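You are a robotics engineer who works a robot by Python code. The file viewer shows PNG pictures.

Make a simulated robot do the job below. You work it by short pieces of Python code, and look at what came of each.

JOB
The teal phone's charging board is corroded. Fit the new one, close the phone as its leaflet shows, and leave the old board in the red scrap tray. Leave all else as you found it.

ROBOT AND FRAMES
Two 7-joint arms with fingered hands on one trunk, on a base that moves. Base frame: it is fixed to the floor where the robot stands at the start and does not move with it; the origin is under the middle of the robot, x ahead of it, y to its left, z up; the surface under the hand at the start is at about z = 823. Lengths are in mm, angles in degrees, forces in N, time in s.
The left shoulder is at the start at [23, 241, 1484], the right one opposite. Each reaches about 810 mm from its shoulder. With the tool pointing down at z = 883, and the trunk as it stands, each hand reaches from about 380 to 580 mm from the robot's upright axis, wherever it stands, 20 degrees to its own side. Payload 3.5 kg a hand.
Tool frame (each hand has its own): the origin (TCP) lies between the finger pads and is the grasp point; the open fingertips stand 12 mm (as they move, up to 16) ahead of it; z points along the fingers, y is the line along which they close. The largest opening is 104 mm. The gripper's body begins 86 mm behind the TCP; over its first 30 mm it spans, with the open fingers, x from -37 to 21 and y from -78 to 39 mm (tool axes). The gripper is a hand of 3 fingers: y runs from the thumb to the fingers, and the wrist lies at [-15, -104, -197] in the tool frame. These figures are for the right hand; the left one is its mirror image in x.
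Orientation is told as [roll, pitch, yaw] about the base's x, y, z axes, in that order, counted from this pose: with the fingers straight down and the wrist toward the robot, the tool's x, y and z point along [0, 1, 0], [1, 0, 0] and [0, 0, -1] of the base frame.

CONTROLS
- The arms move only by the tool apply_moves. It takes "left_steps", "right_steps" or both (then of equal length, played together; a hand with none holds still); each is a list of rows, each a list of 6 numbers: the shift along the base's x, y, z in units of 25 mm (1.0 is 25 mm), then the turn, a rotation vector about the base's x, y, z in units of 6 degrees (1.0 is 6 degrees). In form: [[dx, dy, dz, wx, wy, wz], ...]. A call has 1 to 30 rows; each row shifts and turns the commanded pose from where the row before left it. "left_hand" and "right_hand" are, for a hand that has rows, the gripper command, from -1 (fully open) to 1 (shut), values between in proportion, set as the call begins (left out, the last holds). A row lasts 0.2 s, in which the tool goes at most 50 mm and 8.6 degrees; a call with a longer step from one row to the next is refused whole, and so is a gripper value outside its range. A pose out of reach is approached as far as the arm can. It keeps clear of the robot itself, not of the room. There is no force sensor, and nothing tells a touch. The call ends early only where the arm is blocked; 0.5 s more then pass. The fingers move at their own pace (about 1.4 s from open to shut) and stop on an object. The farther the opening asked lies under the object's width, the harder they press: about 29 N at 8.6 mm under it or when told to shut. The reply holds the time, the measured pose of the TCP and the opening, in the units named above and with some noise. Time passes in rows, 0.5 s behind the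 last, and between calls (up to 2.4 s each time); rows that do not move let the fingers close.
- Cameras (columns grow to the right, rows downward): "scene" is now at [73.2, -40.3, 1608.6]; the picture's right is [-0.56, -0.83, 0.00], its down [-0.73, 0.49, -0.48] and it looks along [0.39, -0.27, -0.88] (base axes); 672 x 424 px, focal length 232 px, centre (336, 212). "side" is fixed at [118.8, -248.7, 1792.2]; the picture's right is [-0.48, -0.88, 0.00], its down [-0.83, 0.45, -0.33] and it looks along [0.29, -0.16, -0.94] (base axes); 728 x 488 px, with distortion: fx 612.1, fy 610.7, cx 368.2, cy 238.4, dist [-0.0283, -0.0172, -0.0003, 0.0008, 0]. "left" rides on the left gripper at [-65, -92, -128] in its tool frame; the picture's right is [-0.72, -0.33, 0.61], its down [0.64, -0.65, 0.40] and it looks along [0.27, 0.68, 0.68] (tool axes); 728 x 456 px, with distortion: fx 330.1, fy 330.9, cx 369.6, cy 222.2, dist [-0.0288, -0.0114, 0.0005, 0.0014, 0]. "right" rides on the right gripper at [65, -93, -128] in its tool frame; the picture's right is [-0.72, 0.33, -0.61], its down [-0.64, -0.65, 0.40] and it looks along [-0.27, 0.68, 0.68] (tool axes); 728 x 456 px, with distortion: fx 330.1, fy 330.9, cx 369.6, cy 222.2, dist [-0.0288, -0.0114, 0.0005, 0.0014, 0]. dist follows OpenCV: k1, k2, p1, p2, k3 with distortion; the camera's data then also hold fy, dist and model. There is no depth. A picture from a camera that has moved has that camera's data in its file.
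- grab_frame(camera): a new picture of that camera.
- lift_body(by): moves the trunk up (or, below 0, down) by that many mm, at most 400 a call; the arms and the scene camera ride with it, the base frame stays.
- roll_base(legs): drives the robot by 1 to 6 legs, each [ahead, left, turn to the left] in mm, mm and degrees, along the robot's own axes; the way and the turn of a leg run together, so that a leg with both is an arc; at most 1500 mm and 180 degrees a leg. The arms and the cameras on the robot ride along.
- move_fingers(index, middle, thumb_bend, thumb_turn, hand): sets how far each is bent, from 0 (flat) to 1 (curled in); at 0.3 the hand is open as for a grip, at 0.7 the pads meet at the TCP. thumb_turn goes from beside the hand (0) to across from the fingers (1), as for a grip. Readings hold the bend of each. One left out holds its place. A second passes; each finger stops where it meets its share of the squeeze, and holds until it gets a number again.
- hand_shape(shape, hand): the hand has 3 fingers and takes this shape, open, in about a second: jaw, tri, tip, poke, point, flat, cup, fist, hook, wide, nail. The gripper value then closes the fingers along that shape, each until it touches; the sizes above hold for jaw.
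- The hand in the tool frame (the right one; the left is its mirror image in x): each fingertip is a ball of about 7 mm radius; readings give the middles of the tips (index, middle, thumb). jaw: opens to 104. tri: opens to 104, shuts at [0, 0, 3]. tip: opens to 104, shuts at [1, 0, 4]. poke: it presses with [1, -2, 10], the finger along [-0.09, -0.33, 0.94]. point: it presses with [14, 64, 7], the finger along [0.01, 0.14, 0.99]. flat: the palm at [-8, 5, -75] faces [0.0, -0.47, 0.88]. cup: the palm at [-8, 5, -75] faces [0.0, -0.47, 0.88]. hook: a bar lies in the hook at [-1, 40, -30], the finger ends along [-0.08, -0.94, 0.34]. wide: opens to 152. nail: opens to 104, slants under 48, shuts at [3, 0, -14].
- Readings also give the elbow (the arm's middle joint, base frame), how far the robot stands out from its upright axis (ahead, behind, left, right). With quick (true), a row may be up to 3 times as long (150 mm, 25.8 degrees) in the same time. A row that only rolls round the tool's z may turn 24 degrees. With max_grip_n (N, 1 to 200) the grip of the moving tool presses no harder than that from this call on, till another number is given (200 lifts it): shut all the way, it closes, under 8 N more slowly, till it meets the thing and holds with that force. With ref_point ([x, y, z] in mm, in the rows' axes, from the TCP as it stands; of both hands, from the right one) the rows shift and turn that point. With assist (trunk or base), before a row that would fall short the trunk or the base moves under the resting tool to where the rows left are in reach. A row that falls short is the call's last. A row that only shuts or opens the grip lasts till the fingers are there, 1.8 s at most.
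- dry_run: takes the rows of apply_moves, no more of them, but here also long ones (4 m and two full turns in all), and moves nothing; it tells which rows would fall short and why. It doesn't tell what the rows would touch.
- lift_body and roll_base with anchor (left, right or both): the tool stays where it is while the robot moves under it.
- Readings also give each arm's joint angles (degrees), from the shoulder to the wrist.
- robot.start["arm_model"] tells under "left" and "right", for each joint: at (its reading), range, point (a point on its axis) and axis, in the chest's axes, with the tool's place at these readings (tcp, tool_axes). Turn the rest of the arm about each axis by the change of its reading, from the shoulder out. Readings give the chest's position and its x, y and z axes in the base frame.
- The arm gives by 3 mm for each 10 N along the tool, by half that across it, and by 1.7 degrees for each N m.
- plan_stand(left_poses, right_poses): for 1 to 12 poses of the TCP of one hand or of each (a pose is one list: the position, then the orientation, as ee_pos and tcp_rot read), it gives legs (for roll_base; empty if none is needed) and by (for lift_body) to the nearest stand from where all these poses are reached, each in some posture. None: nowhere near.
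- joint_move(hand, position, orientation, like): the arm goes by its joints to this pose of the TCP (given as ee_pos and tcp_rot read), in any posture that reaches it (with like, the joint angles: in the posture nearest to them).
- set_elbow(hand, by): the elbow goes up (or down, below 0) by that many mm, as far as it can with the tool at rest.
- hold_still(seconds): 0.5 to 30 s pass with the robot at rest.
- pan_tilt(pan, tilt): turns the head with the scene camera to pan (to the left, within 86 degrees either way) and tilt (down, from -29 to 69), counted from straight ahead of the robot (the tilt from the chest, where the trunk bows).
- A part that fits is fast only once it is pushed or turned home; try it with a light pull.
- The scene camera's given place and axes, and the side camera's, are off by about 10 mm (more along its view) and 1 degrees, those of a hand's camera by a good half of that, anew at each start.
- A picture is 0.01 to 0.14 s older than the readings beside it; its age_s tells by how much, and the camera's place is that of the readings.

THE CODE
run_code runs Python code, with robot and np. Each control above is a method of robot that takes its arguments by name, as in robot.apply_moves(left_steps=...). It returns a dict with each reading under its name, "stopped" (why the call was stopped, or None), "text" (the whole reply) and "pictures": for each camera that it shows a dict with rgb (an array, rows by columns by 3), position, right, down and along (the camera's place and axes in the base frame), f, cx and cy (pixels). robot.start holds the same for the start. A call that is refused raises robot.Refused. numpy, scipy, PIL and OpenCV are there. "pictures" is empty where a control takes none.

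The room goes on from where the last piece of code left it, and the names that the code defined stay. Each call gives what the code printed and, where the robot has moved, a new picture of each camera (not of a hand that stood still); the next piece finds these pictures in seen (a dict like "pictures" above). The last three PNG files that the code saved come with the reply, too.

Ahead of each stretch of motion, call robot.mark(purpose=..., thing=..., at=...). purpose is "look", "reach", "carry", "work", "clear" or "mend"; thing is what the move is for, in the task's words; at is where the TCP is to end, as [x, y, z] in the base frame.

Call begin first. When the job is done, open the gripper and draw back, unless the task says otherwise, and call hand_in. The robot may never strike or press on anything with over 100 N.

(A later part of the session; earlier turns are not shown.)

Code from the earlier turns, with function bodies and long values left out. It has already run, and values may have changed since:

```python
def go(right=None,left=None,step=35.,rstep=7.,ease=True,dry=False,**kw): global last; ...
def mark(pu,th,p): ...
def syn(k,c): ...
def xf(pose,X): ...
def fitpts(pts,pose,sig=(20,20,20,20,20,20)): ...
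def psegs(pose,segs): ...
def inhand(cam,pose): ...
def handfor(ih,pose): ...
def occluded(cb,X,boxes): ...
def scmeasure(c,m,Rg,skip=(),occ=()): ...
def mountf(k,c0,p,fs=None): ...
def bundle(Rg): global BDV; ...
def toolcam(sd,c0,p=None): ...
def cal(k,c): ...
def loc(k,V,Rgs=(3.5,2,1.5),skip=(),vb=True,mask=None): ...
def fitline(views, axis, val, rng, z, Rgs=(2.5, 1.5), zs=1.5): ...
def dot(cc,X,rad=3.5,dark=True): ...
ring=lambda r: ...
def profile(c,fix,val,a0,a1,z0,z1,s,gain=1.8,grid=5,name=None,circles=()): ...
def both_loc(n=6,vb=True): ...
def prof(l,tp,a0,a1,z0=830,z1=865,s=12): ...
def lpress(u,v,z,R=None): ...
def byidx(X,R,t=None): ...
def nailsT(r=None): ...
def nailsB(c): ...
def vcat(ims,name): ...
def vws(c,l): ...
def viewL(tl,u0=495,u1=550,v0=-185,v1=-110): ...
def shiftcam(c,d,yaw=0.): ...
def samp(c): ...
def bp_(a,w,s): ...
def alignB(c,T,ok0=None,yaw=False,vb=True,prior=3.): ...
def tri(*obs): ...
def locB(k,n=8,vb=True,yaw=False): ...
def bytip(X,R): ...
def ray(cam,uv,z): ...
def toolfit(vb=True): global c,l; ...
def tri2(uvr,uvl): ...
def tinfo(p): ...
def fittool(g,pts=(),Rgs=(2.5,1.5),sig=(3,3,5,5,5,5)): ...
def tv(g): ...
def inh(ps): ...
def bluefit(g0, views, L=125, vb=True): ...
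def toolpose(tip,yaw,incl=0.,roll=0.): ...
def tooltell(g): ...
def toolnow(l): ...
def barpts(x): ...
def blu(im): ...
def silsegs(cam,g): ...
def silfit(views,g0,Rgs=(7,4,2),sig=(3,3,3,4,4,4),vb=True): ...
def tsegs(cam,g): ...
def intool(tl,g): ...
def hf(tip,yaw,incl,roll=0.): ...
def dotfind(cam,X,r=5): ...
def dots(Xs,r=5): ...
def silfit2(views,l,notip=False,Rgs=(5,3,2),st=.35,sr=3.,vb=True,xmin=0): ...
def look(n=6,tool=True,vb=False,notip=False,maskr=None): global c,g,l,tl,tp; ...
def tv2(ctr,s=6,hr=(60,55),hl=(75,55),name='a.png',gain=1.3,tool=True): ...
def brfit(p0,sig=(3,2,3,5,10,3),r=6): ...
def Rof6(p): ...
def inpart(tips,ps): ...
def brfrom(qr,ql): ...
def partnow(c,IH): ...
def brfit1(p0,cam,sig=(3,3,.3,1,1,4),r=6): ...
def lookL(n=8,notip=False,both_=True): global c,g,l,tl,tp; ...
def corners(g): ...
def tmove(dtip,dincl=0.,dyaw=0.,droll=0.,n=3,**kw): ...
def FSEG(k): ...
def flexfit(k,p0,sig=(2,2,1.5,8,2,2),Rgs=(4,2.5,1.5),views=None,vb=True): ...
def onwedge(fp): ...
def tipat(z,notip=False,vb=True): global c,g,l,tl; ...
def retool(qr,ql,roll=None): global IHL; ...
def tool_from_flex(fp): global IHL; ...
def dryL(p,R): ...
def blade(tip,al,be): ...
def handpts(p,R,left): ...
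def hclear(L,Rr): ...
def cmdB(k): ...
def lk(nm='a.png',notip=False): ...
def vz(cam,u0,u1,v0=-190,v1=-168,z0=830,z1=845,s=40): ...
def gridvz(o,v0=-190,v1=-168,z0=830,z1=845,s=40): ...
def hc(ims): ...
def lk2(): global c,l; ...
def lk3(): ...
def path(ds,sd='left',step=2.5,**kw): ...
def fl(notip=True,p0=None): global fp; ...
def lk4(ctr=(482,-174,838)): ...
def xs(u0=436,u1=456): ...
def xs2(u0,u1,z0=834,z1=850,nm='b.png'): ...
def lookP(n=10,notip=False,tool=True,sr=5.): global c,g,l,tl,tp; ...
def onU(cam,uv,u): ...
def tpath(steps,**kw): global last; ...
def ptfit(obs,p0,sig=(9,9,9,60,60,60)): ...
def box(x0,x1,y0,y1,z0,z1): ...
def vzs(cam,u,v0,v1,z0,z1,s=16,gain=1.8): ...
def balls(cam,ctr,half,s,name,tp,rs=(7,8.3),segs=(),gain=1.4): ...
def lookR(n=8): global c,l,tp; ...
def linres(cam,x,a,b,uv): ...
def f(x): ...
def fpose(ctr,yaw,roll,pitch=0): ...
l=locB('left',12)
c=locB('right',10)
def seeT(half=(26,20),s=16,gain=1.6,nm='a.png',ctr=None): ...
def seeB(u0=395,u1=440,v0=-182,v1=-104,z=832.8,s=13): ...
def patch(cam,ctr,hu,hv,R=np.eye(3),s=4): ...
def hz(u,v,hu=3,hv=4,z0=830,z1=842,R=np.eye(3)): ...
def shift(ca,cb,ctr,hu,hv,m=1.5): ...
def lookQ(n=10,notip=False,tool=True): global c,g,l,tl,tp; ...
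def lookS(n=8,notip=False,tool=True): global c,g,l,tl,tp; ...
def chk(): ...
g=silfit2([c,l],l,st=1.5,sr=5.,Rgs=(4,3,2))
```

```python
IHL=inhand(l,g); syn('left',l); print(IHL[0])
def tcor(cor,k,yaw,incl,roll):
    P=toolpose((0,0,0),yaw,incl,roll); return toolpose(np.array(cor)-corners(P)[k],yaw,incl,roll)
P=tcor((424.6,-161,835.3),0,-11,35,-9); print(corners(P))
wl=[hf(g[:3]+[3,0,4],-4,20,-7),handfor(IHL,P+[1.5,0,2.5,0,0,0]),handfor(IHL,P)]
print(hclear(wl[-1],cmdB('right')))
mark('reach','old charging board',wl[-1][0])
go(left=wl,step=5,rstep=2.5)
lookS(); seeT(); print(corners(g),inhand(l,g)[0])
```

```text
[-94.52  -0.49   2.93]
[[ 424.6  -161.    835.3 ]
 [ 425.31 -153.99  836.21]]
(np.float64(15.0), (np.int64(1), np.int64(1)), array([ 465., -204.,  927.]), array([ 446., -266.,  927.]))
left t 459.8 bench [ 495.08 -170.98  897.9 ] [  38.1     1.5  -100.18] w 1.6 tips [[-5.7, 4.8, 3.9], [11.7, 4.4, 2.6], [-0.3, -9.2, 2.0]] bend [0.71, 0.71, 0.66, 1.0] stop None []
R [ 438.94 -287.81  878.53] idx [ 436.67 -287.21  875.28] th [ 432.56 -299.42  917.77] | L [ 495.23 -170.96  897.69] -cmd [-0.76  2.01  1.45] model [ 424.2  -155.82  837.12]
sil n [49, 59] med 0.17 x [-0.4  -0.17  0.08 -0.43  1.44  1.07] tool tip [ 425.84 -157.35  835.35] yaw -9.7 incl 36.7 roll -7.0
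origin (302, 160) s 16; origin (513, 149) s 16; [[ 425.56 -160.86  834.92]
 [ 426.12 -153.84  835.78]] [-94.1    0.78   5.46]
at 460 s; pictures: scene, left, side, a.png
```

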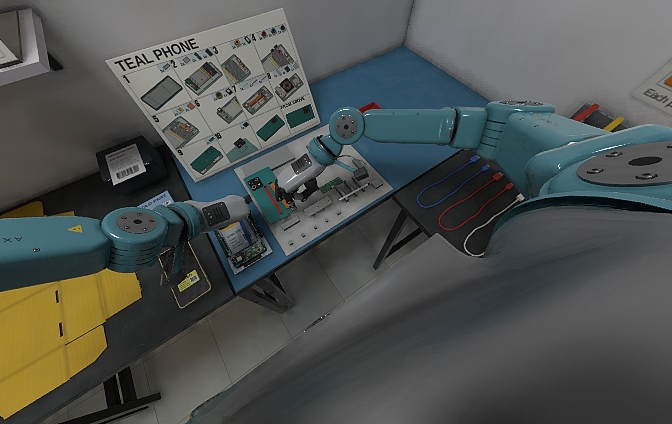

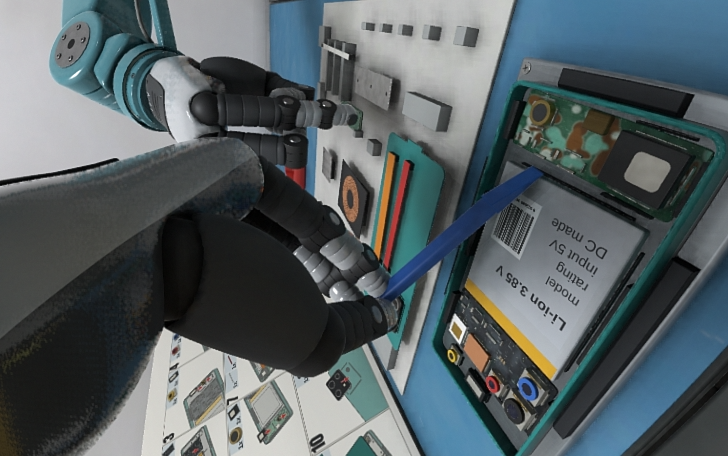

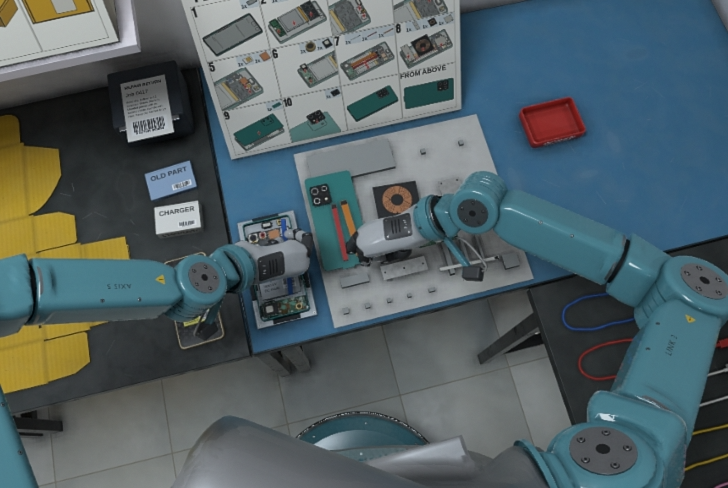

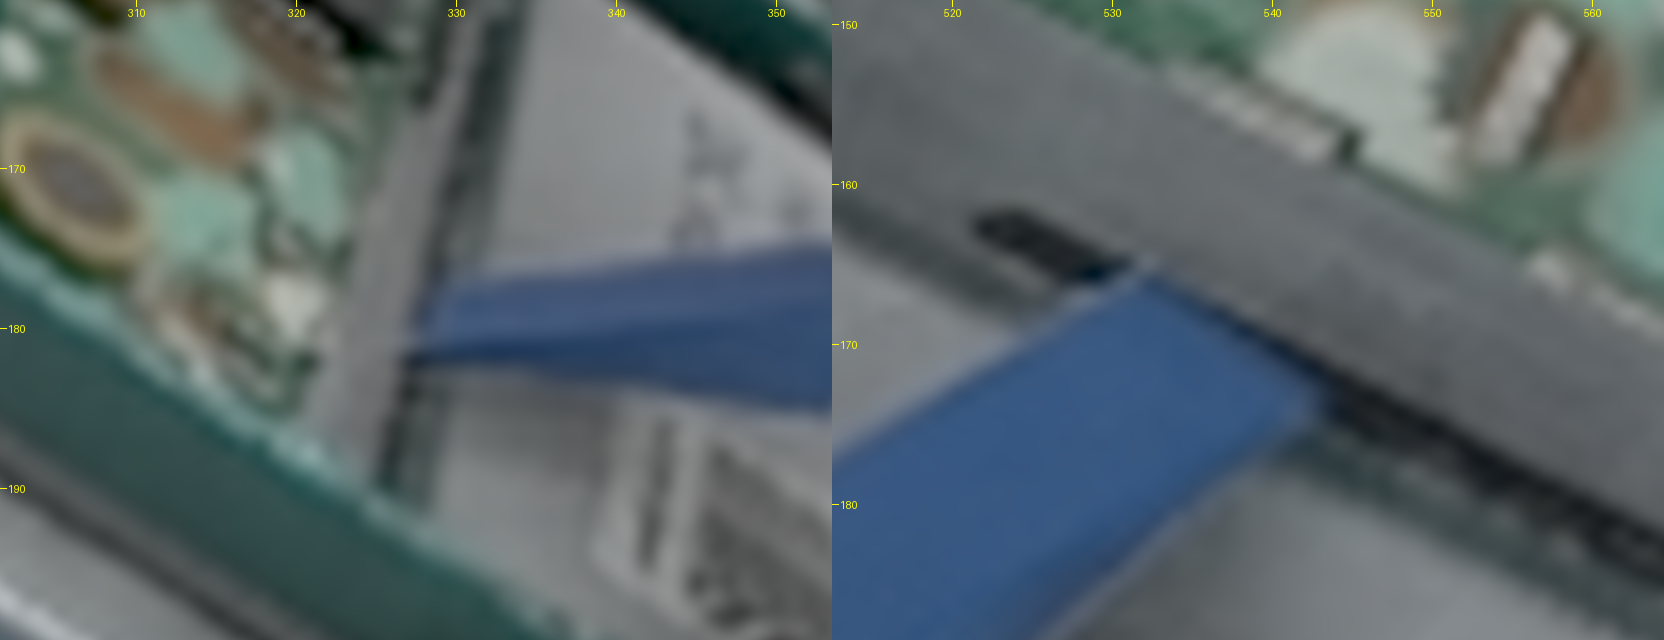

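```python
IHL=inhand(l,g); SPref=(l,c)
mark('work','old charging board',cmdB('left')[0]+[-6,0,-6])
tpath([((-2.5,0,-3.8),0,0,0,4),((-3.6,0.5,-2.0),0,0,0,5)])
lookS(notip=2); seeT(); print(corners(g)); chk()
def tilt(): print([hz(u,v,2.3,4,831,842) for u,v in((400.6,-153.7),(410,-151),(418,-146))])
tilt()
```

```text
left t 461.8 bench [ 490.35 -172.65  891.1 ] [  38.3     1.6  -100.18] w 1.6 tips [[-5.7, 4.8, 3.9], [11.7, 4.4, 2.6], [-0.3, -9.2, 2.0]] bend [0.71, 0.71, 0.66, 1.0] stop None []
R [ 439.09 -287.95  878.43] idx [ 436.83 -287.34  875.17] th [ 432.72 -299.56  917.67] | L [ 491.25 -172.52  892.61] -cmd [ 1.37 -0.06  2.18] model [ 422.05 -159.05  830.05]
sil n [49, 53] med 0.15 x [-0.7  -0.06  0.05  0.04 -0.74 -0.47] tool tip [ 421.86 -158.37  831.55] yaw -10.1 incl 36.0 roll -7.2
origin (295, 160) s 16; origin (512, 149) s 16; [[ 421.57 -161.88  831.11]
 [ 422.16 -154.86  831.99]]
spk (array([0. , 0.1]), 1.0) (array([-0.1,  0. ]), 1.0)
board (array([-0.1,  0.2]), 0.97) (array([-0.4, -0.2]), 0.97)
motor (array([-0.3,  0.2]), 0.96) (array([-0.3,  0.1]), 0.98)
batt (array([-0.2,  0.1]), 0.9) (array([-0.1, -0.3]), 0.89)
[(np.float64(832.6), 0.94), (np.float64(832.6), 0.94), (np.float64(832.6), 0.9)]
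at 462 s; pictures: scene, left, side, a.png
```

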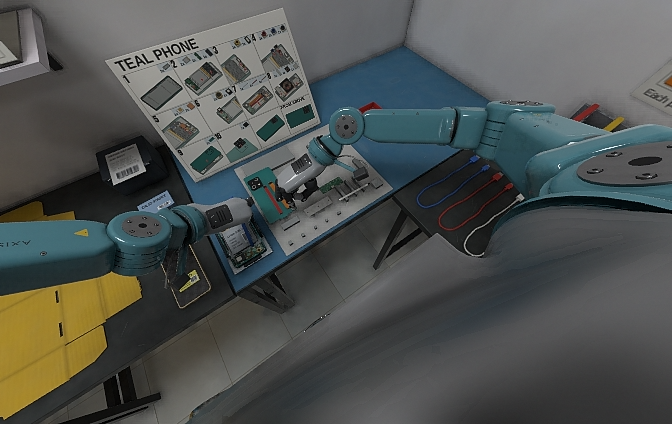

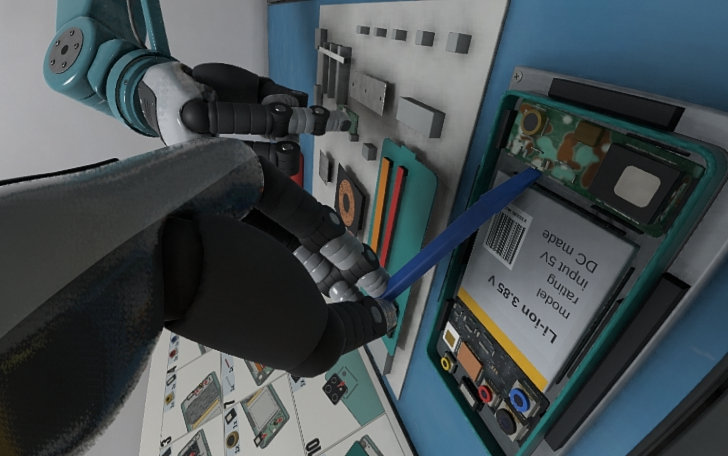

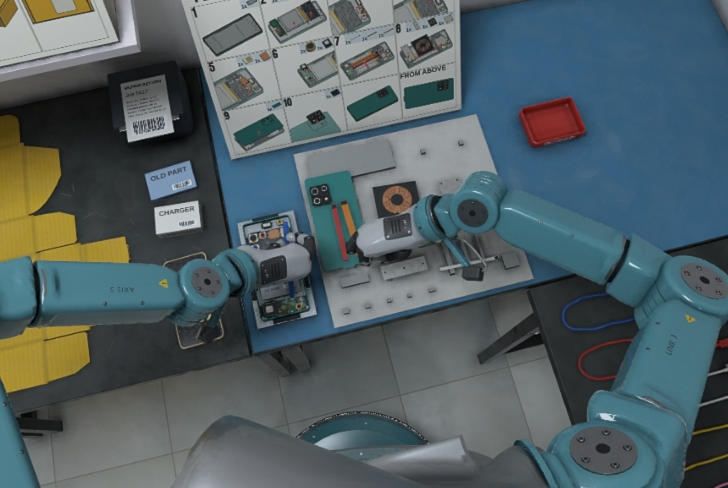

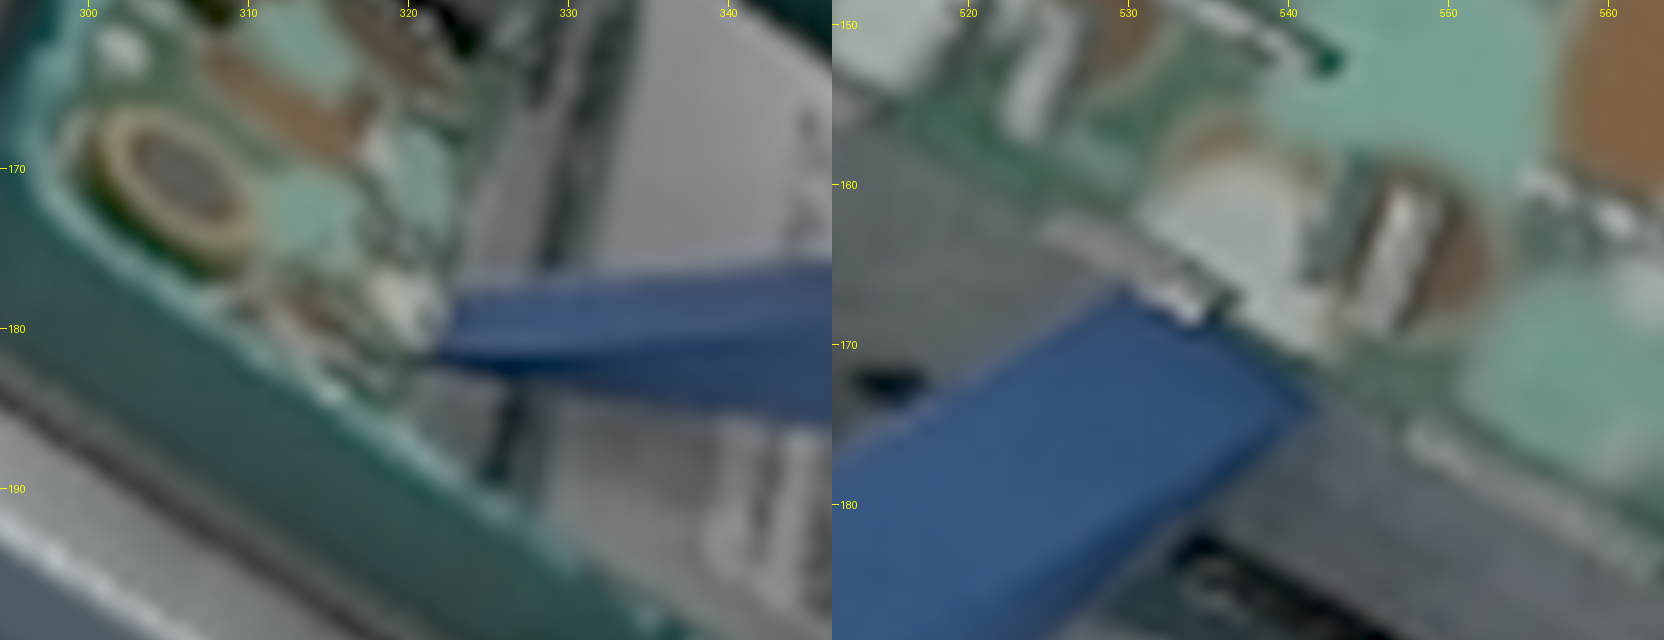

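```python
tpath([((0.2,0.3,0.3),0,7,24,8)])
lookS(notip=2); seeT(); print(corners(g)); chk(); tilt()
```

```text
left t 463.9 bench [ 490.12 -159.26  893.2 ] [  40.8   -17.3  -108.28] w 1.2 tips [[-7.7, 2.7, 3.2], [9.4, 3.7, 3.1], [-0.3, -9.2, 2.0]] bend [0.71, 0.71, 0.67, 1.0] stop None []
R [ 439.06 -288.02  878.55] idx [ 436.8  -287.41  875.3 ] th [ 432.69 -299.64  917.79] | L [ 491.65 -159.7   893.74] -cmd [0.23 0.59 2.99] model [ 420.98 -157.87  831.39]
sil n [40, 53] med 0.21 x [-0.32 -0.67 -0.06  1.21  0.3   1.68] tool tip [ 421.13 -160.13  831.68] yaw -0.7 incl 36.5 roll 14.2
origin (294, 161) s 16; origin (509, 148) s 16; [[ 420.45 -163.5   832.55]
 [ 421.81 -156.75  830.8 ]]
spk (array([ 0.4, -0.2]), 1.0) (array([0.4, 0.3]), 1.0)
board (array([-0.2,  0.2]), 0.94) (array([-0.3,  0. ]), 0.98)
motor (array([0., 2.]), 0.49) (array([-0.4,  0.4]), 0.97)
batt (array([0., 0.]), 0.71) (array([-0.2,  0.4]), 0.93)
[(np.float64(832.6), 0.94), (np.float64(832.7), 0.95), (np.float64(832.7), 0.92)]
at 464 s; pictures: scene, left, side, a.png
```

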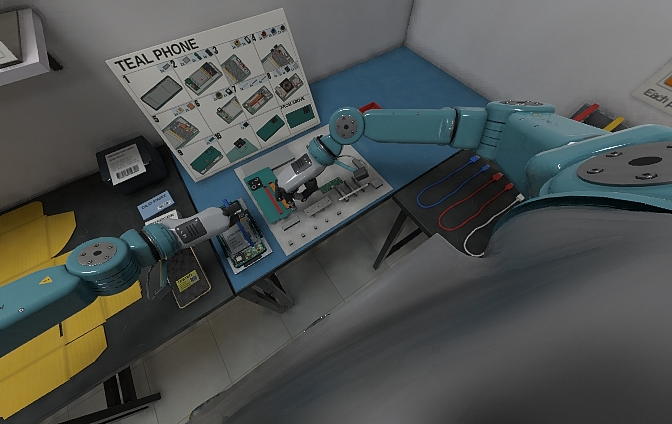

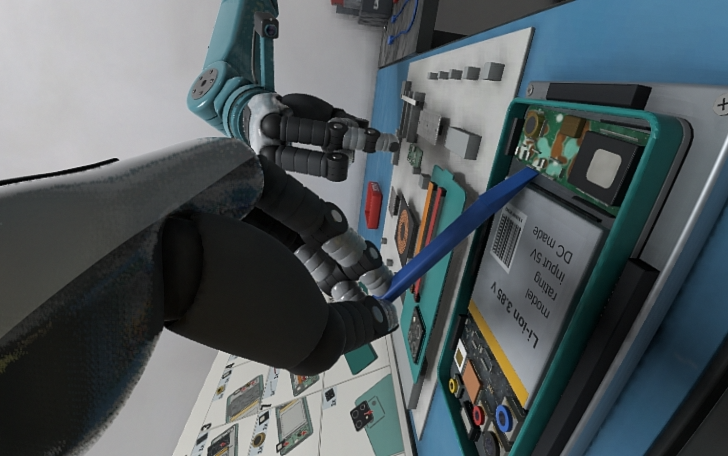

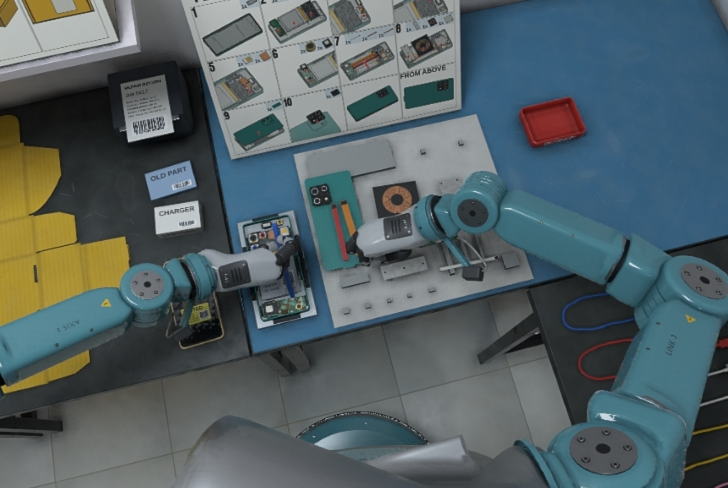

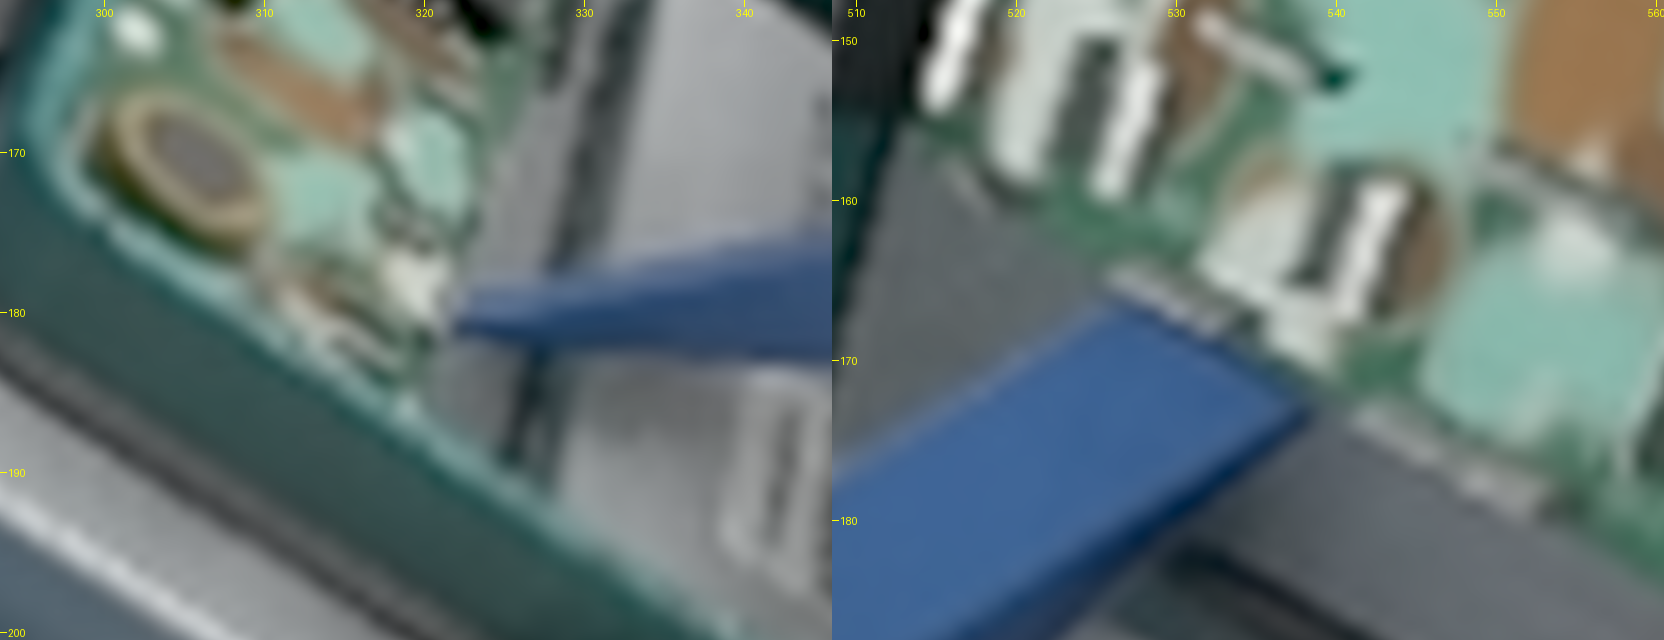

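```python
IHL=inhand(l,g); syn('left',l); print(IHL[0])
wl=[hf(g[:3]+[3.5,0,4.5],-1,36,12),hf((427,-140,843),0,28,2),hf((426,-119,841),0,22,-2.5),hf((425,-119,836.3),0,22,-2.5)]
mark('reach','old charging board',wl[-1][0])
go(left=wl,step=6,rstep=3)
lookS(); seeT(); print(corners(g),inhand(l,g)[0]); seeB()
```

```text
[-93.69   2.86   6.28]
left t 466.9 bench [ 507.   -119.42  875.3 ] [ 23.    -2.8  -94.48] w 1.1 tips [[-6.0, 3.9, 4.5], [11.2, 4.3, 3.1], [-1.8, -9.6, 1.5]] bend [0.71, 0.71, 0.67, 1.0] stop None []
R [ 438.93 -287.79  878.58] idx [ 436.67 -287.19  875.32] th [ 432.55 -299.41  917.82] | L [ 507.14 -118.57  875.32] -cmd [-1.66  2.   -3.41] model [ 423.16 -117.06  833.25]
sil n [55, 60] med 0.23 x [-0.39  0.56 -0.43  0.03 -1.1   1.46] tool tip [ 423.03 -120.1   834.58] yaw 1.6 incl 20.7 roll -1.6
origin (304, 138) s 16; origin (503, 143) s 16; [[ 423.17 -123.64  834.48]
 [ 422.9  -116.55  834.68]] [-93.13   5.96   5.24]
at 467 s; pictures: scene, left, side, a.png, b.png
```

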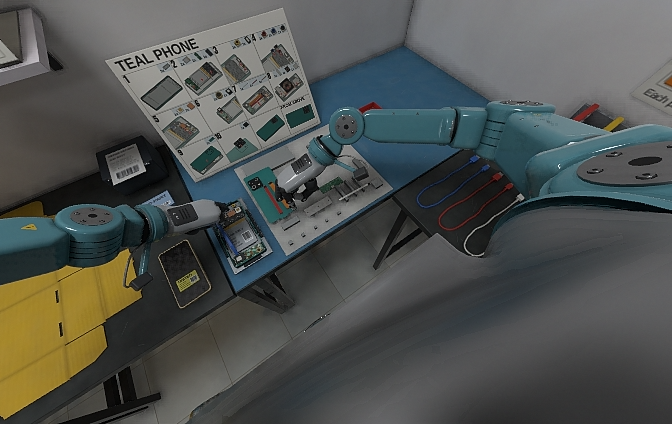

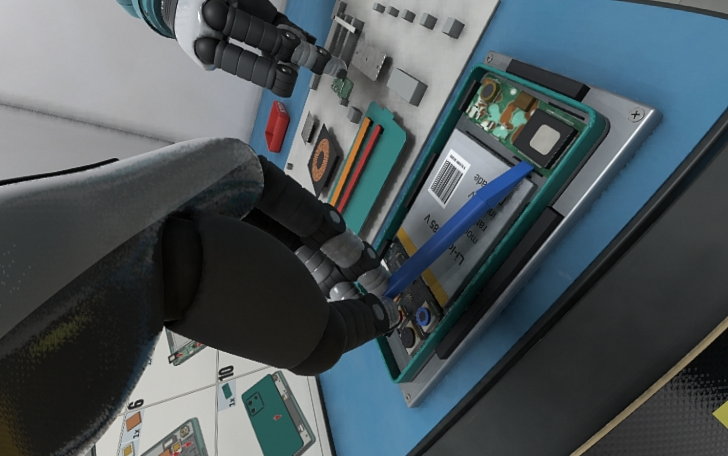

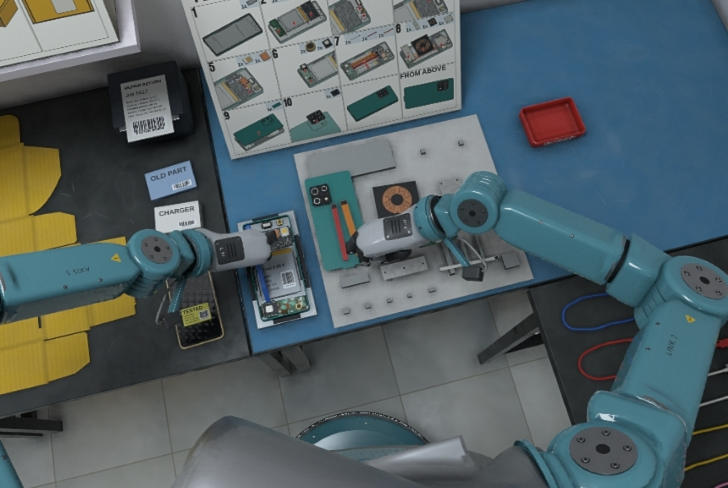

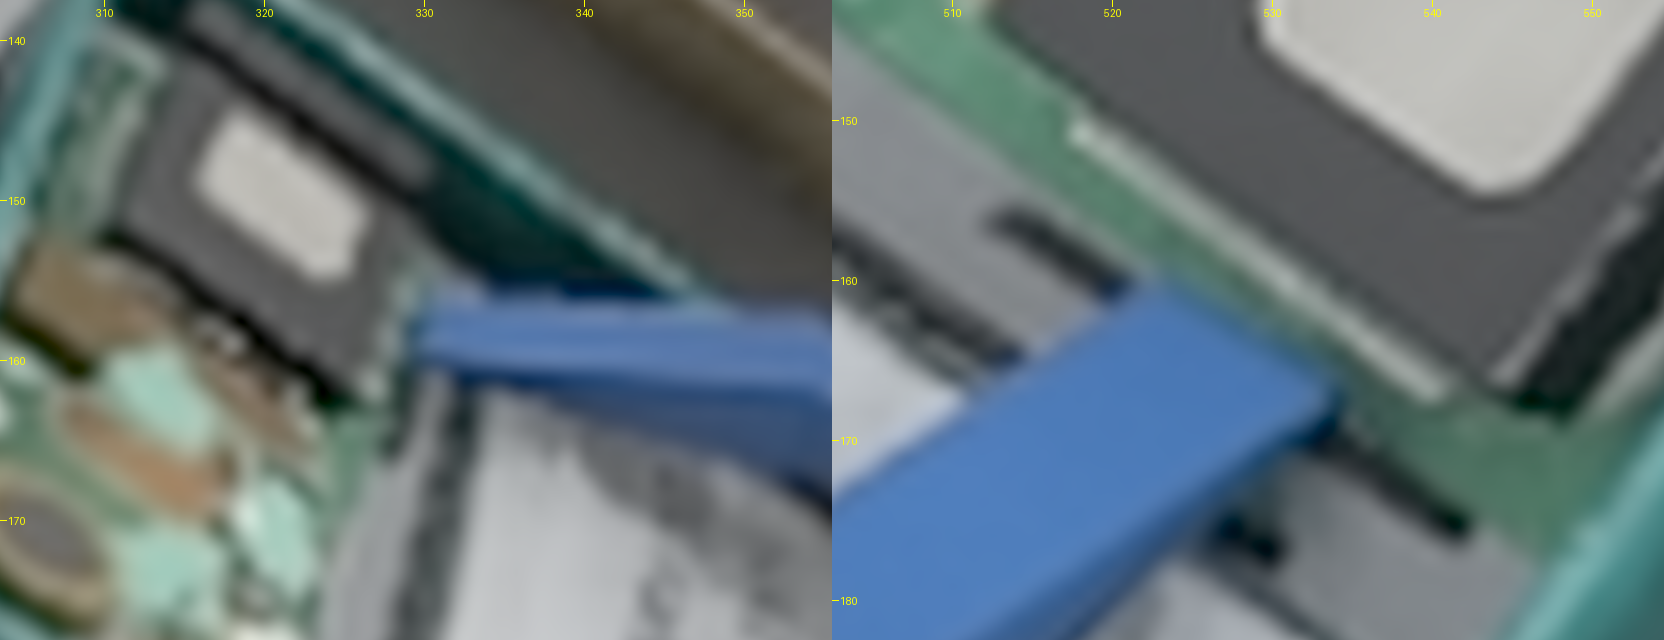

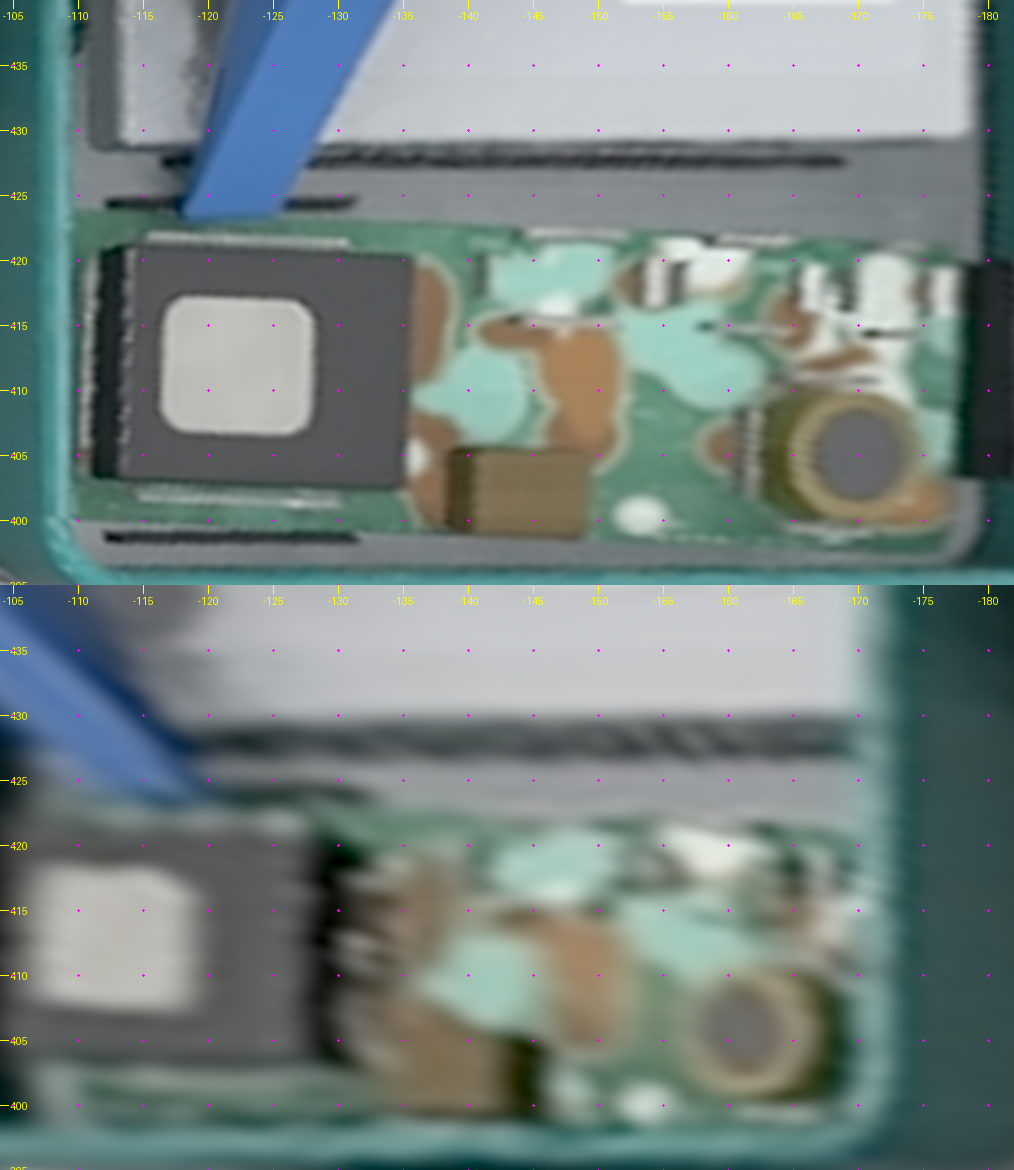

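```python
IHL=inhand(l,g); SPref=(l,c)
mark('work','old charging board',cmdB('left')[0]+[-4,0,-3])
tpath([((0,0,-1.7),0,0,0,2),((-4.3,0,-1.0),0,0,0,5)])
lookS(notip=2); seeT(); print(corners(g)); chk(); tilt(); seeB()
```

```text
left t 468.6 bench [ 504.98 -120.78  873.8 ] [ 23.2   -2.8  -94.38] w 1.1 tips [[-6.0, 3.9, 4.5], [11.2, 4.3, 3.1], [0.0, -10.0, 2.0]] bend [0.71, 0.71, 0.67, 1.0] stop None []
R [ 439.12 -287.94  878.47] idx [ 436.86 -287.34  875.21] th [ 432.75 -299.56  917.71] | L [ 505.06 -121.    874.09] -cmd [ 0.56 -0.43 -1.93] model [ 421.09 -122.49  833.06]
sil n [46, 55] med 0.19 x [ 0.26  0.03  0.24 -0.49 -0.15 -1.88] tool tip [ 420.6  -119.4   833.53] yaw -0.4 incl 20.7 roll -2.7
origin (301, 137) s 16; origin (508, 146) s 16; [[ 420.63 -122.95  833.37]
 [ 420.56 -115.86  833.7 ]]
spk (array([-0.1,  0. ]), 0.99) (array([-0.2,  0. ]), 0.99)
board (array([ 1. , -0.1]), 0.98) (array([1. , 0.1]), 0.98)
motor (array([ 1.9, -0.3]), 0.95) (array([ 1.8, -0.3]), 0.98)
batt (array([0., 0.]), 0.97) (array([-0.1,  0.3]), 0.97)
[(np.float64(832.7), 0.86), (np.float64(832.7), 0.88), (np.float64(832.7), 0.91)]
at 469 s; pictures: scene, side, a.png, b.png
```

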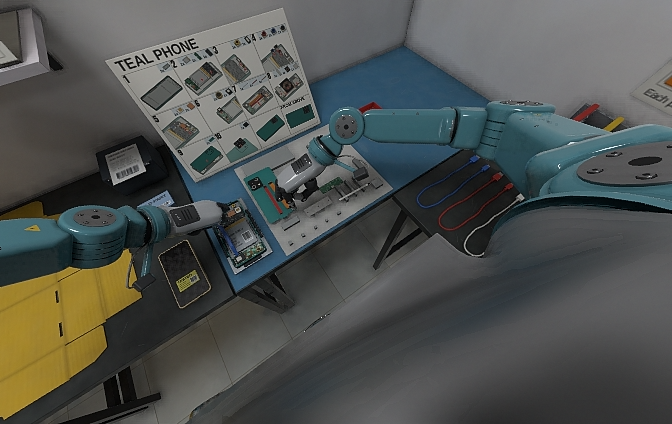

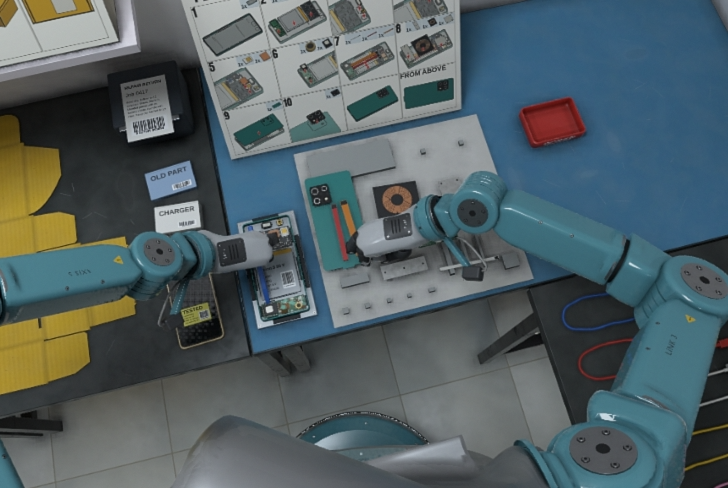

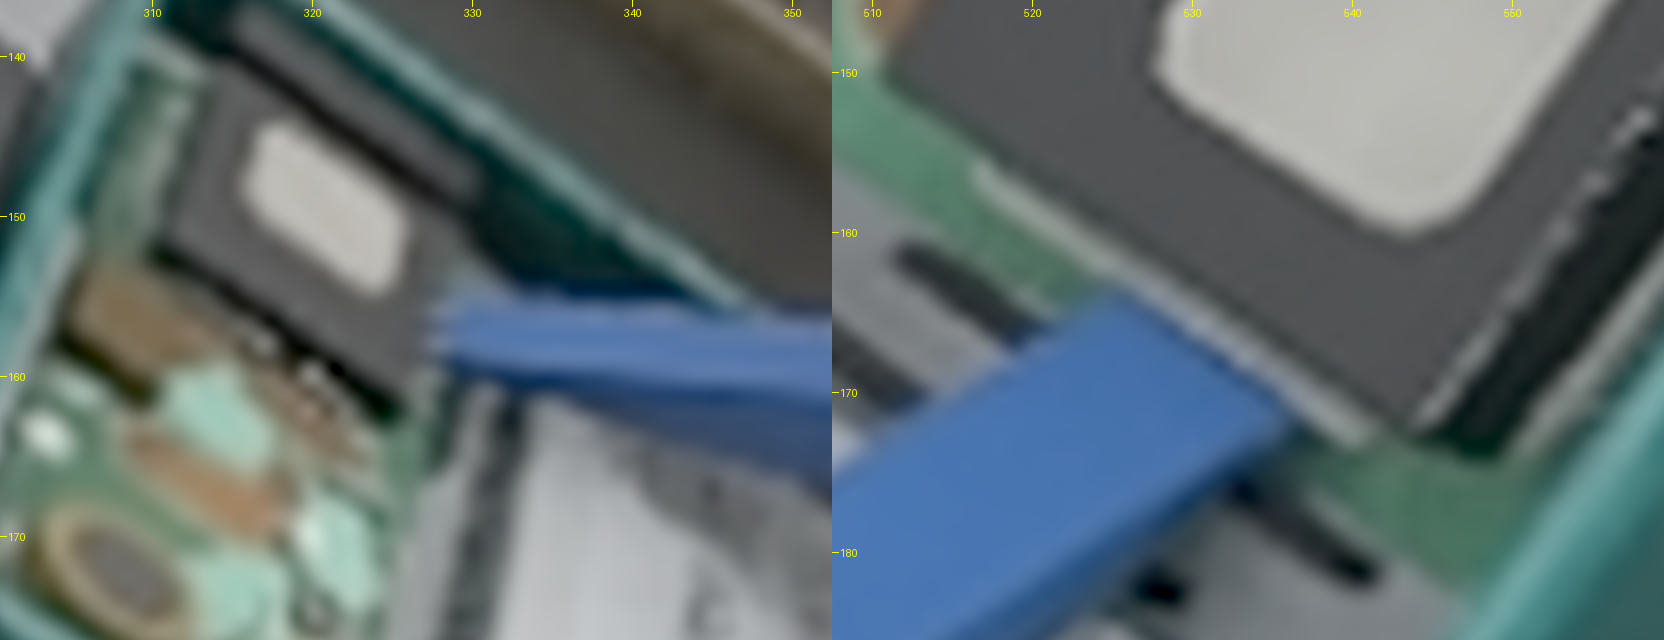

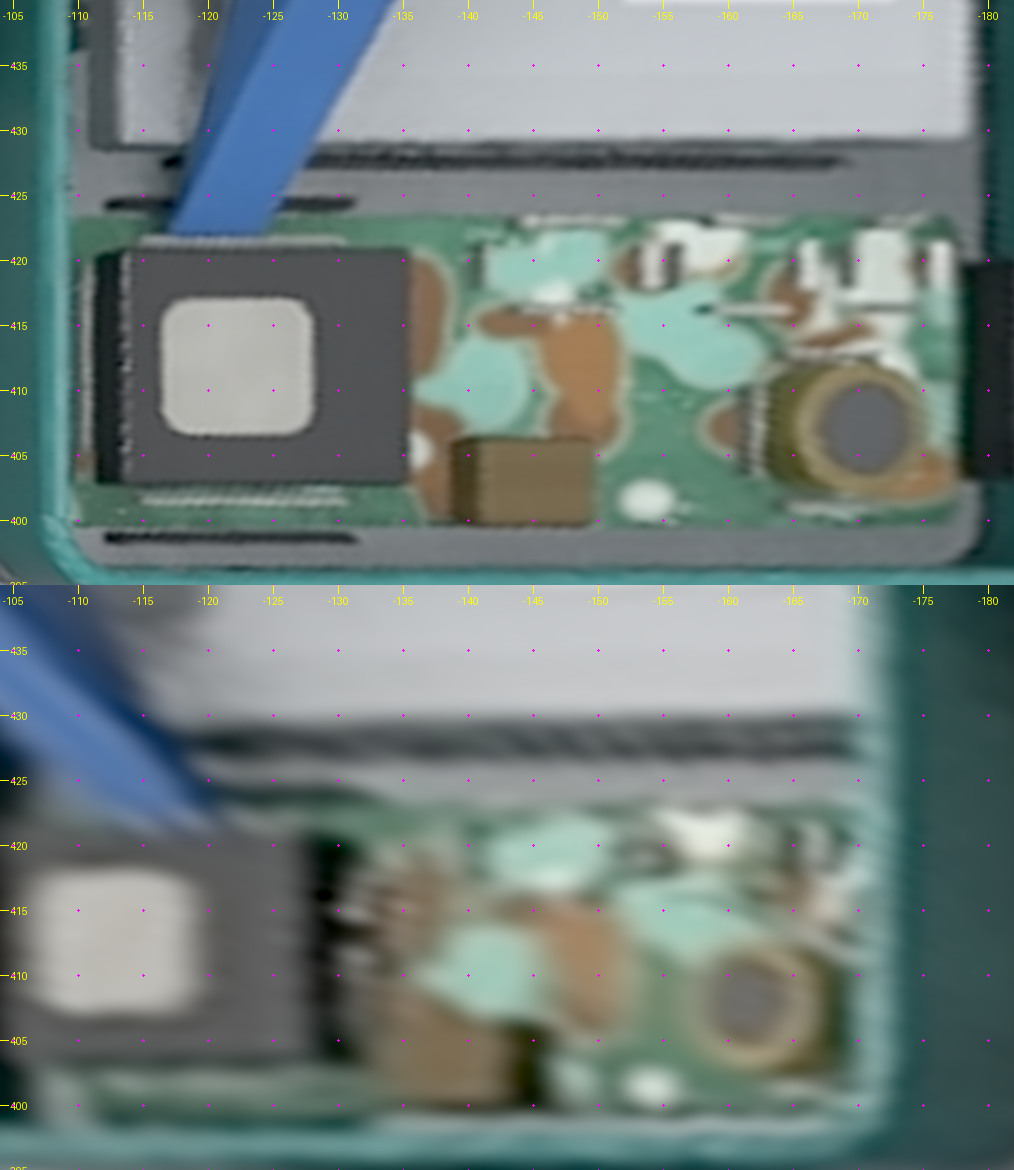

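```python
SPref=(l,c)
tpath([((0,0.8,0.9),-9,0,0,8)])
lookS(notip=2); seeT(); print(corners(g)); chk(); tilt()
```

```text
left t 470.5 bench [ 509.18 -119.88  859.2 ] [ 14.    -3.8  -93.98] w 1.1 tips [[-6.0, 3.9, 4.5], [10.4, 4.0, 3.7], [-1.1, -10.3, 1.7]] bend [0.71, 0.71, 0.67, 1.0] stop None []
R [ 439.   -287.94  878.52] idx [ 436.73 -287.34  875.26] th [ 432.62 -299.55  917.76] | L [ 509.39 -119.82  860.32] -cmd [-0.51 -0.2  -2.97] model [ 419.92 -121.38  833.33]
sil n [47, 55] med 0.23 x [ 0.35 -0.05  0.2  -1.02 -0.58 -1.74] tool tip [ 419.26 -118.44  834.5 ] yaw -0.2 incl 11.0 roll -2.9
origin (301, 135) s 16; origin (507, 144) s 16; [[ 419.28 -121.98  834.32]
 [ 419.24 -114.89  834.68]]
spk (array([-0.8, -0.5]), 1.0) (array([-0.5,  1. ]), 0.99)
board (array([ 0. , -0.1]), 0.99) (array([0., 0.]), 0.99)
motor (array([ 0. , -0.1]), 0.94) (array([0., 0.]), 0.98)
batt (array([ 0. , -0.1]), 0.97) (array([0. , 0.1]), 0.99)
[(np.float64(832.7), 0.86), (np.float64(832.7), 0.89), (np.float64(832.8), 0.92)]
at 471 s; pictures: scene, left, side, a.png
```

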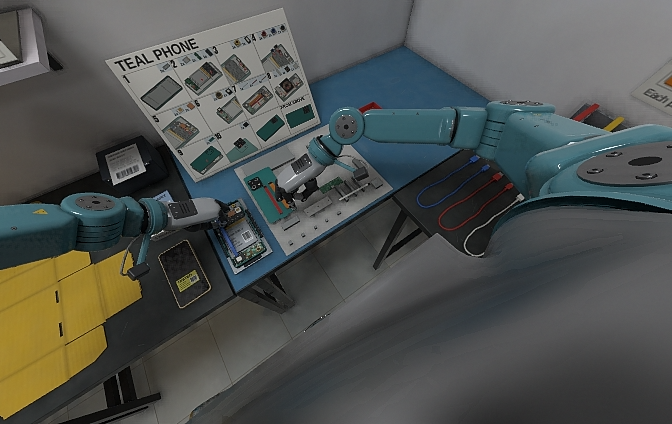

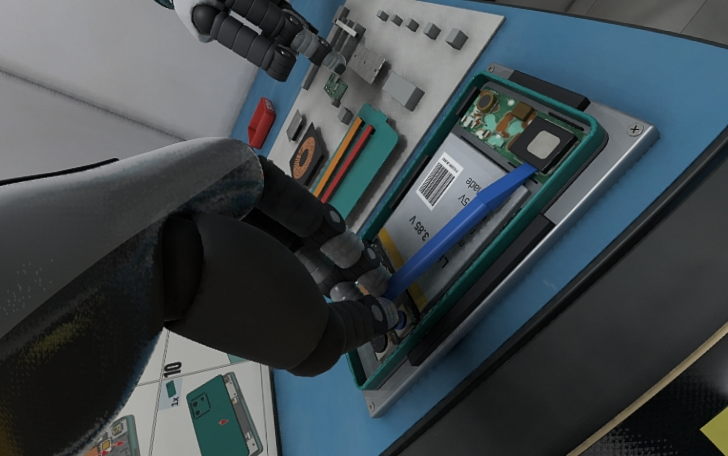

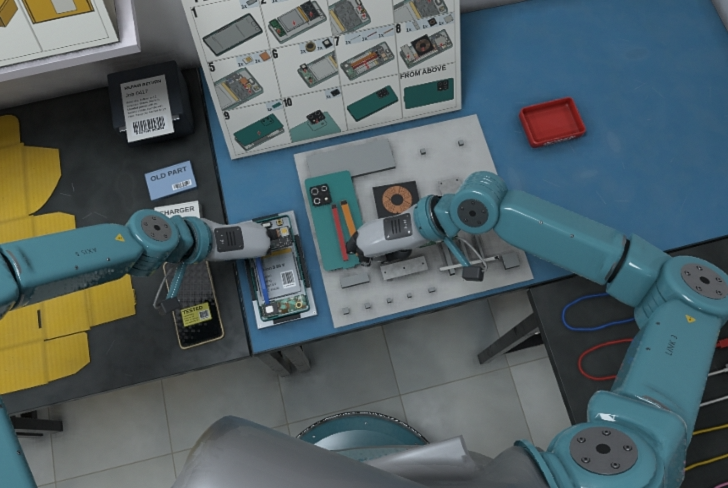

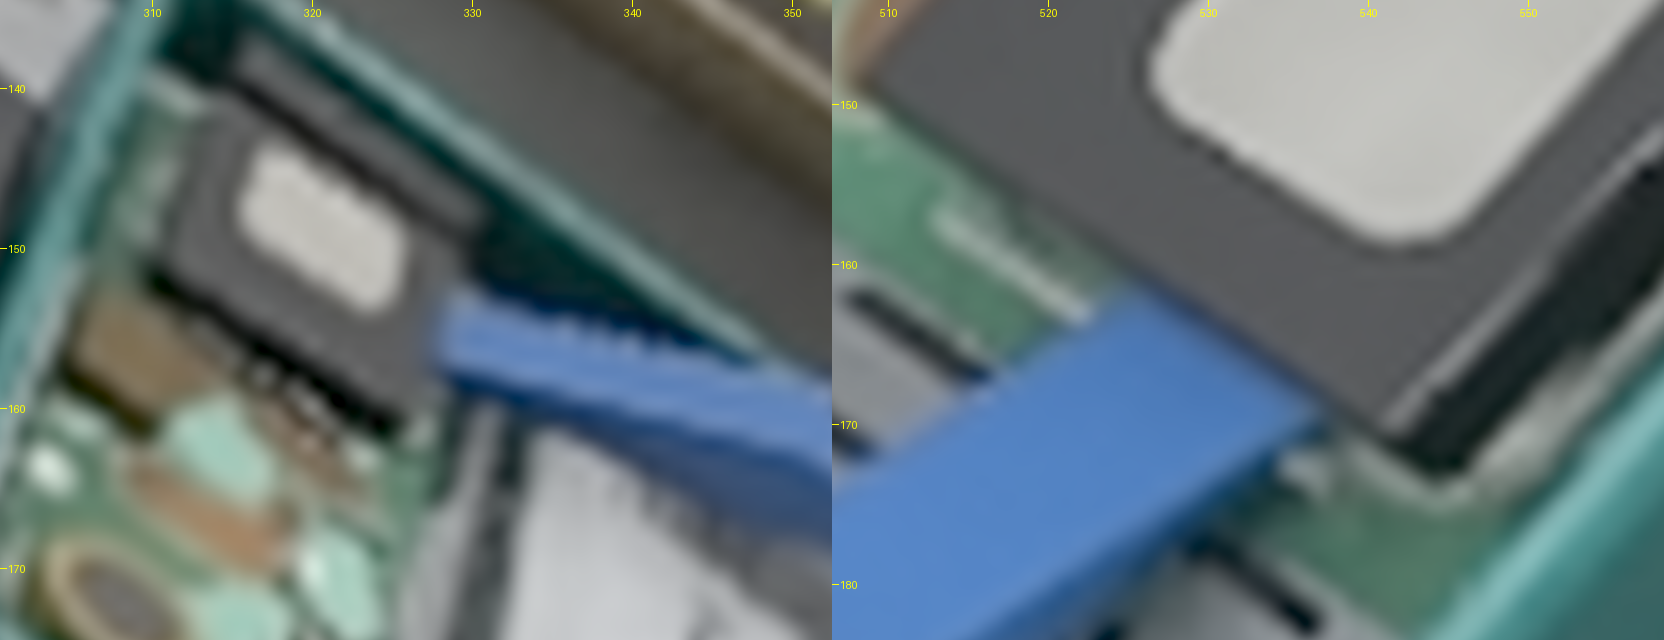

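```python
IHL=inhand(l,g); syn('left',l); print(IHL[0])
P=tcor((426,-140,837.5),0,-10,39,-7); print(corners(P))
wl=[hf(g[:3]+[4.5,0,2],0,13,-3),hf((427,-124,843),-2,22,-4),handfor(IHL,P+[1.5,0,3.5,0,0,0]),handfor(IHL,P)]
mark('reach','old charging board',wl[-1][0])
go(left=wl,step=6,rstep=3)
lookS(); seeT(); print(corners(g),inhand(l,g)[0]); chk(); seeB()
```

```text
[-93.64   3.16   3.71]
[[ 426.   -140.    837.5 ]
 [ 426.69 -132.97  838.17]]
left t 473.6 bench [ 491.23 -149.76  902.9 ] [  41.6     1.9  -102.38] w 0.0 tips [[-5.4, 2.7, 3.2], [10.4, 4.0, 3.7], [0.1, -11.7, 1.5]] bend [0.71, 0.71, 0.67, 1.0] stop None []
R [ 438.94 -287.92  878.59] idx [ 436.68 -287.32  875.34] th [ 432.56 -299.53  917.83] | L [ 491.31 -150.84  903.98] -cmd [-1.24 -1.03  1.1 ] model [ 425.1  -137.35  838.97]
sil n [43, 58] med 0.18 x [-1.17 -0.31 -0.32  1.03 -0.06 -3.39] tool tip [ 426.84 -131.72  840.18] yaw -14.4 incl 38.4 roll -7.0
origin (309, 143) s 16; origin (514, 153) s 16; [[ 426.31 -135.2   839.75]
 [ 427.38 -128.24  840.61]] [-92.6   -2.75   3.27]
spk (array([-0.4,  0. ]), 1.0) (array([-0.5,  0. ]), 0.99)
board (array([0., 0.]), 0.98) (array([-0.1,  0.1]), 0.98)
motor (array([ 0. , -0.1]), 0.92) (array([0., 0.]), 0.96)
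batt (array([0., 0.]), 0.78) (array([0.1, 0.1]), 0.98)
at 474 s; pictures: scene, left, side, a.png, b.png
```

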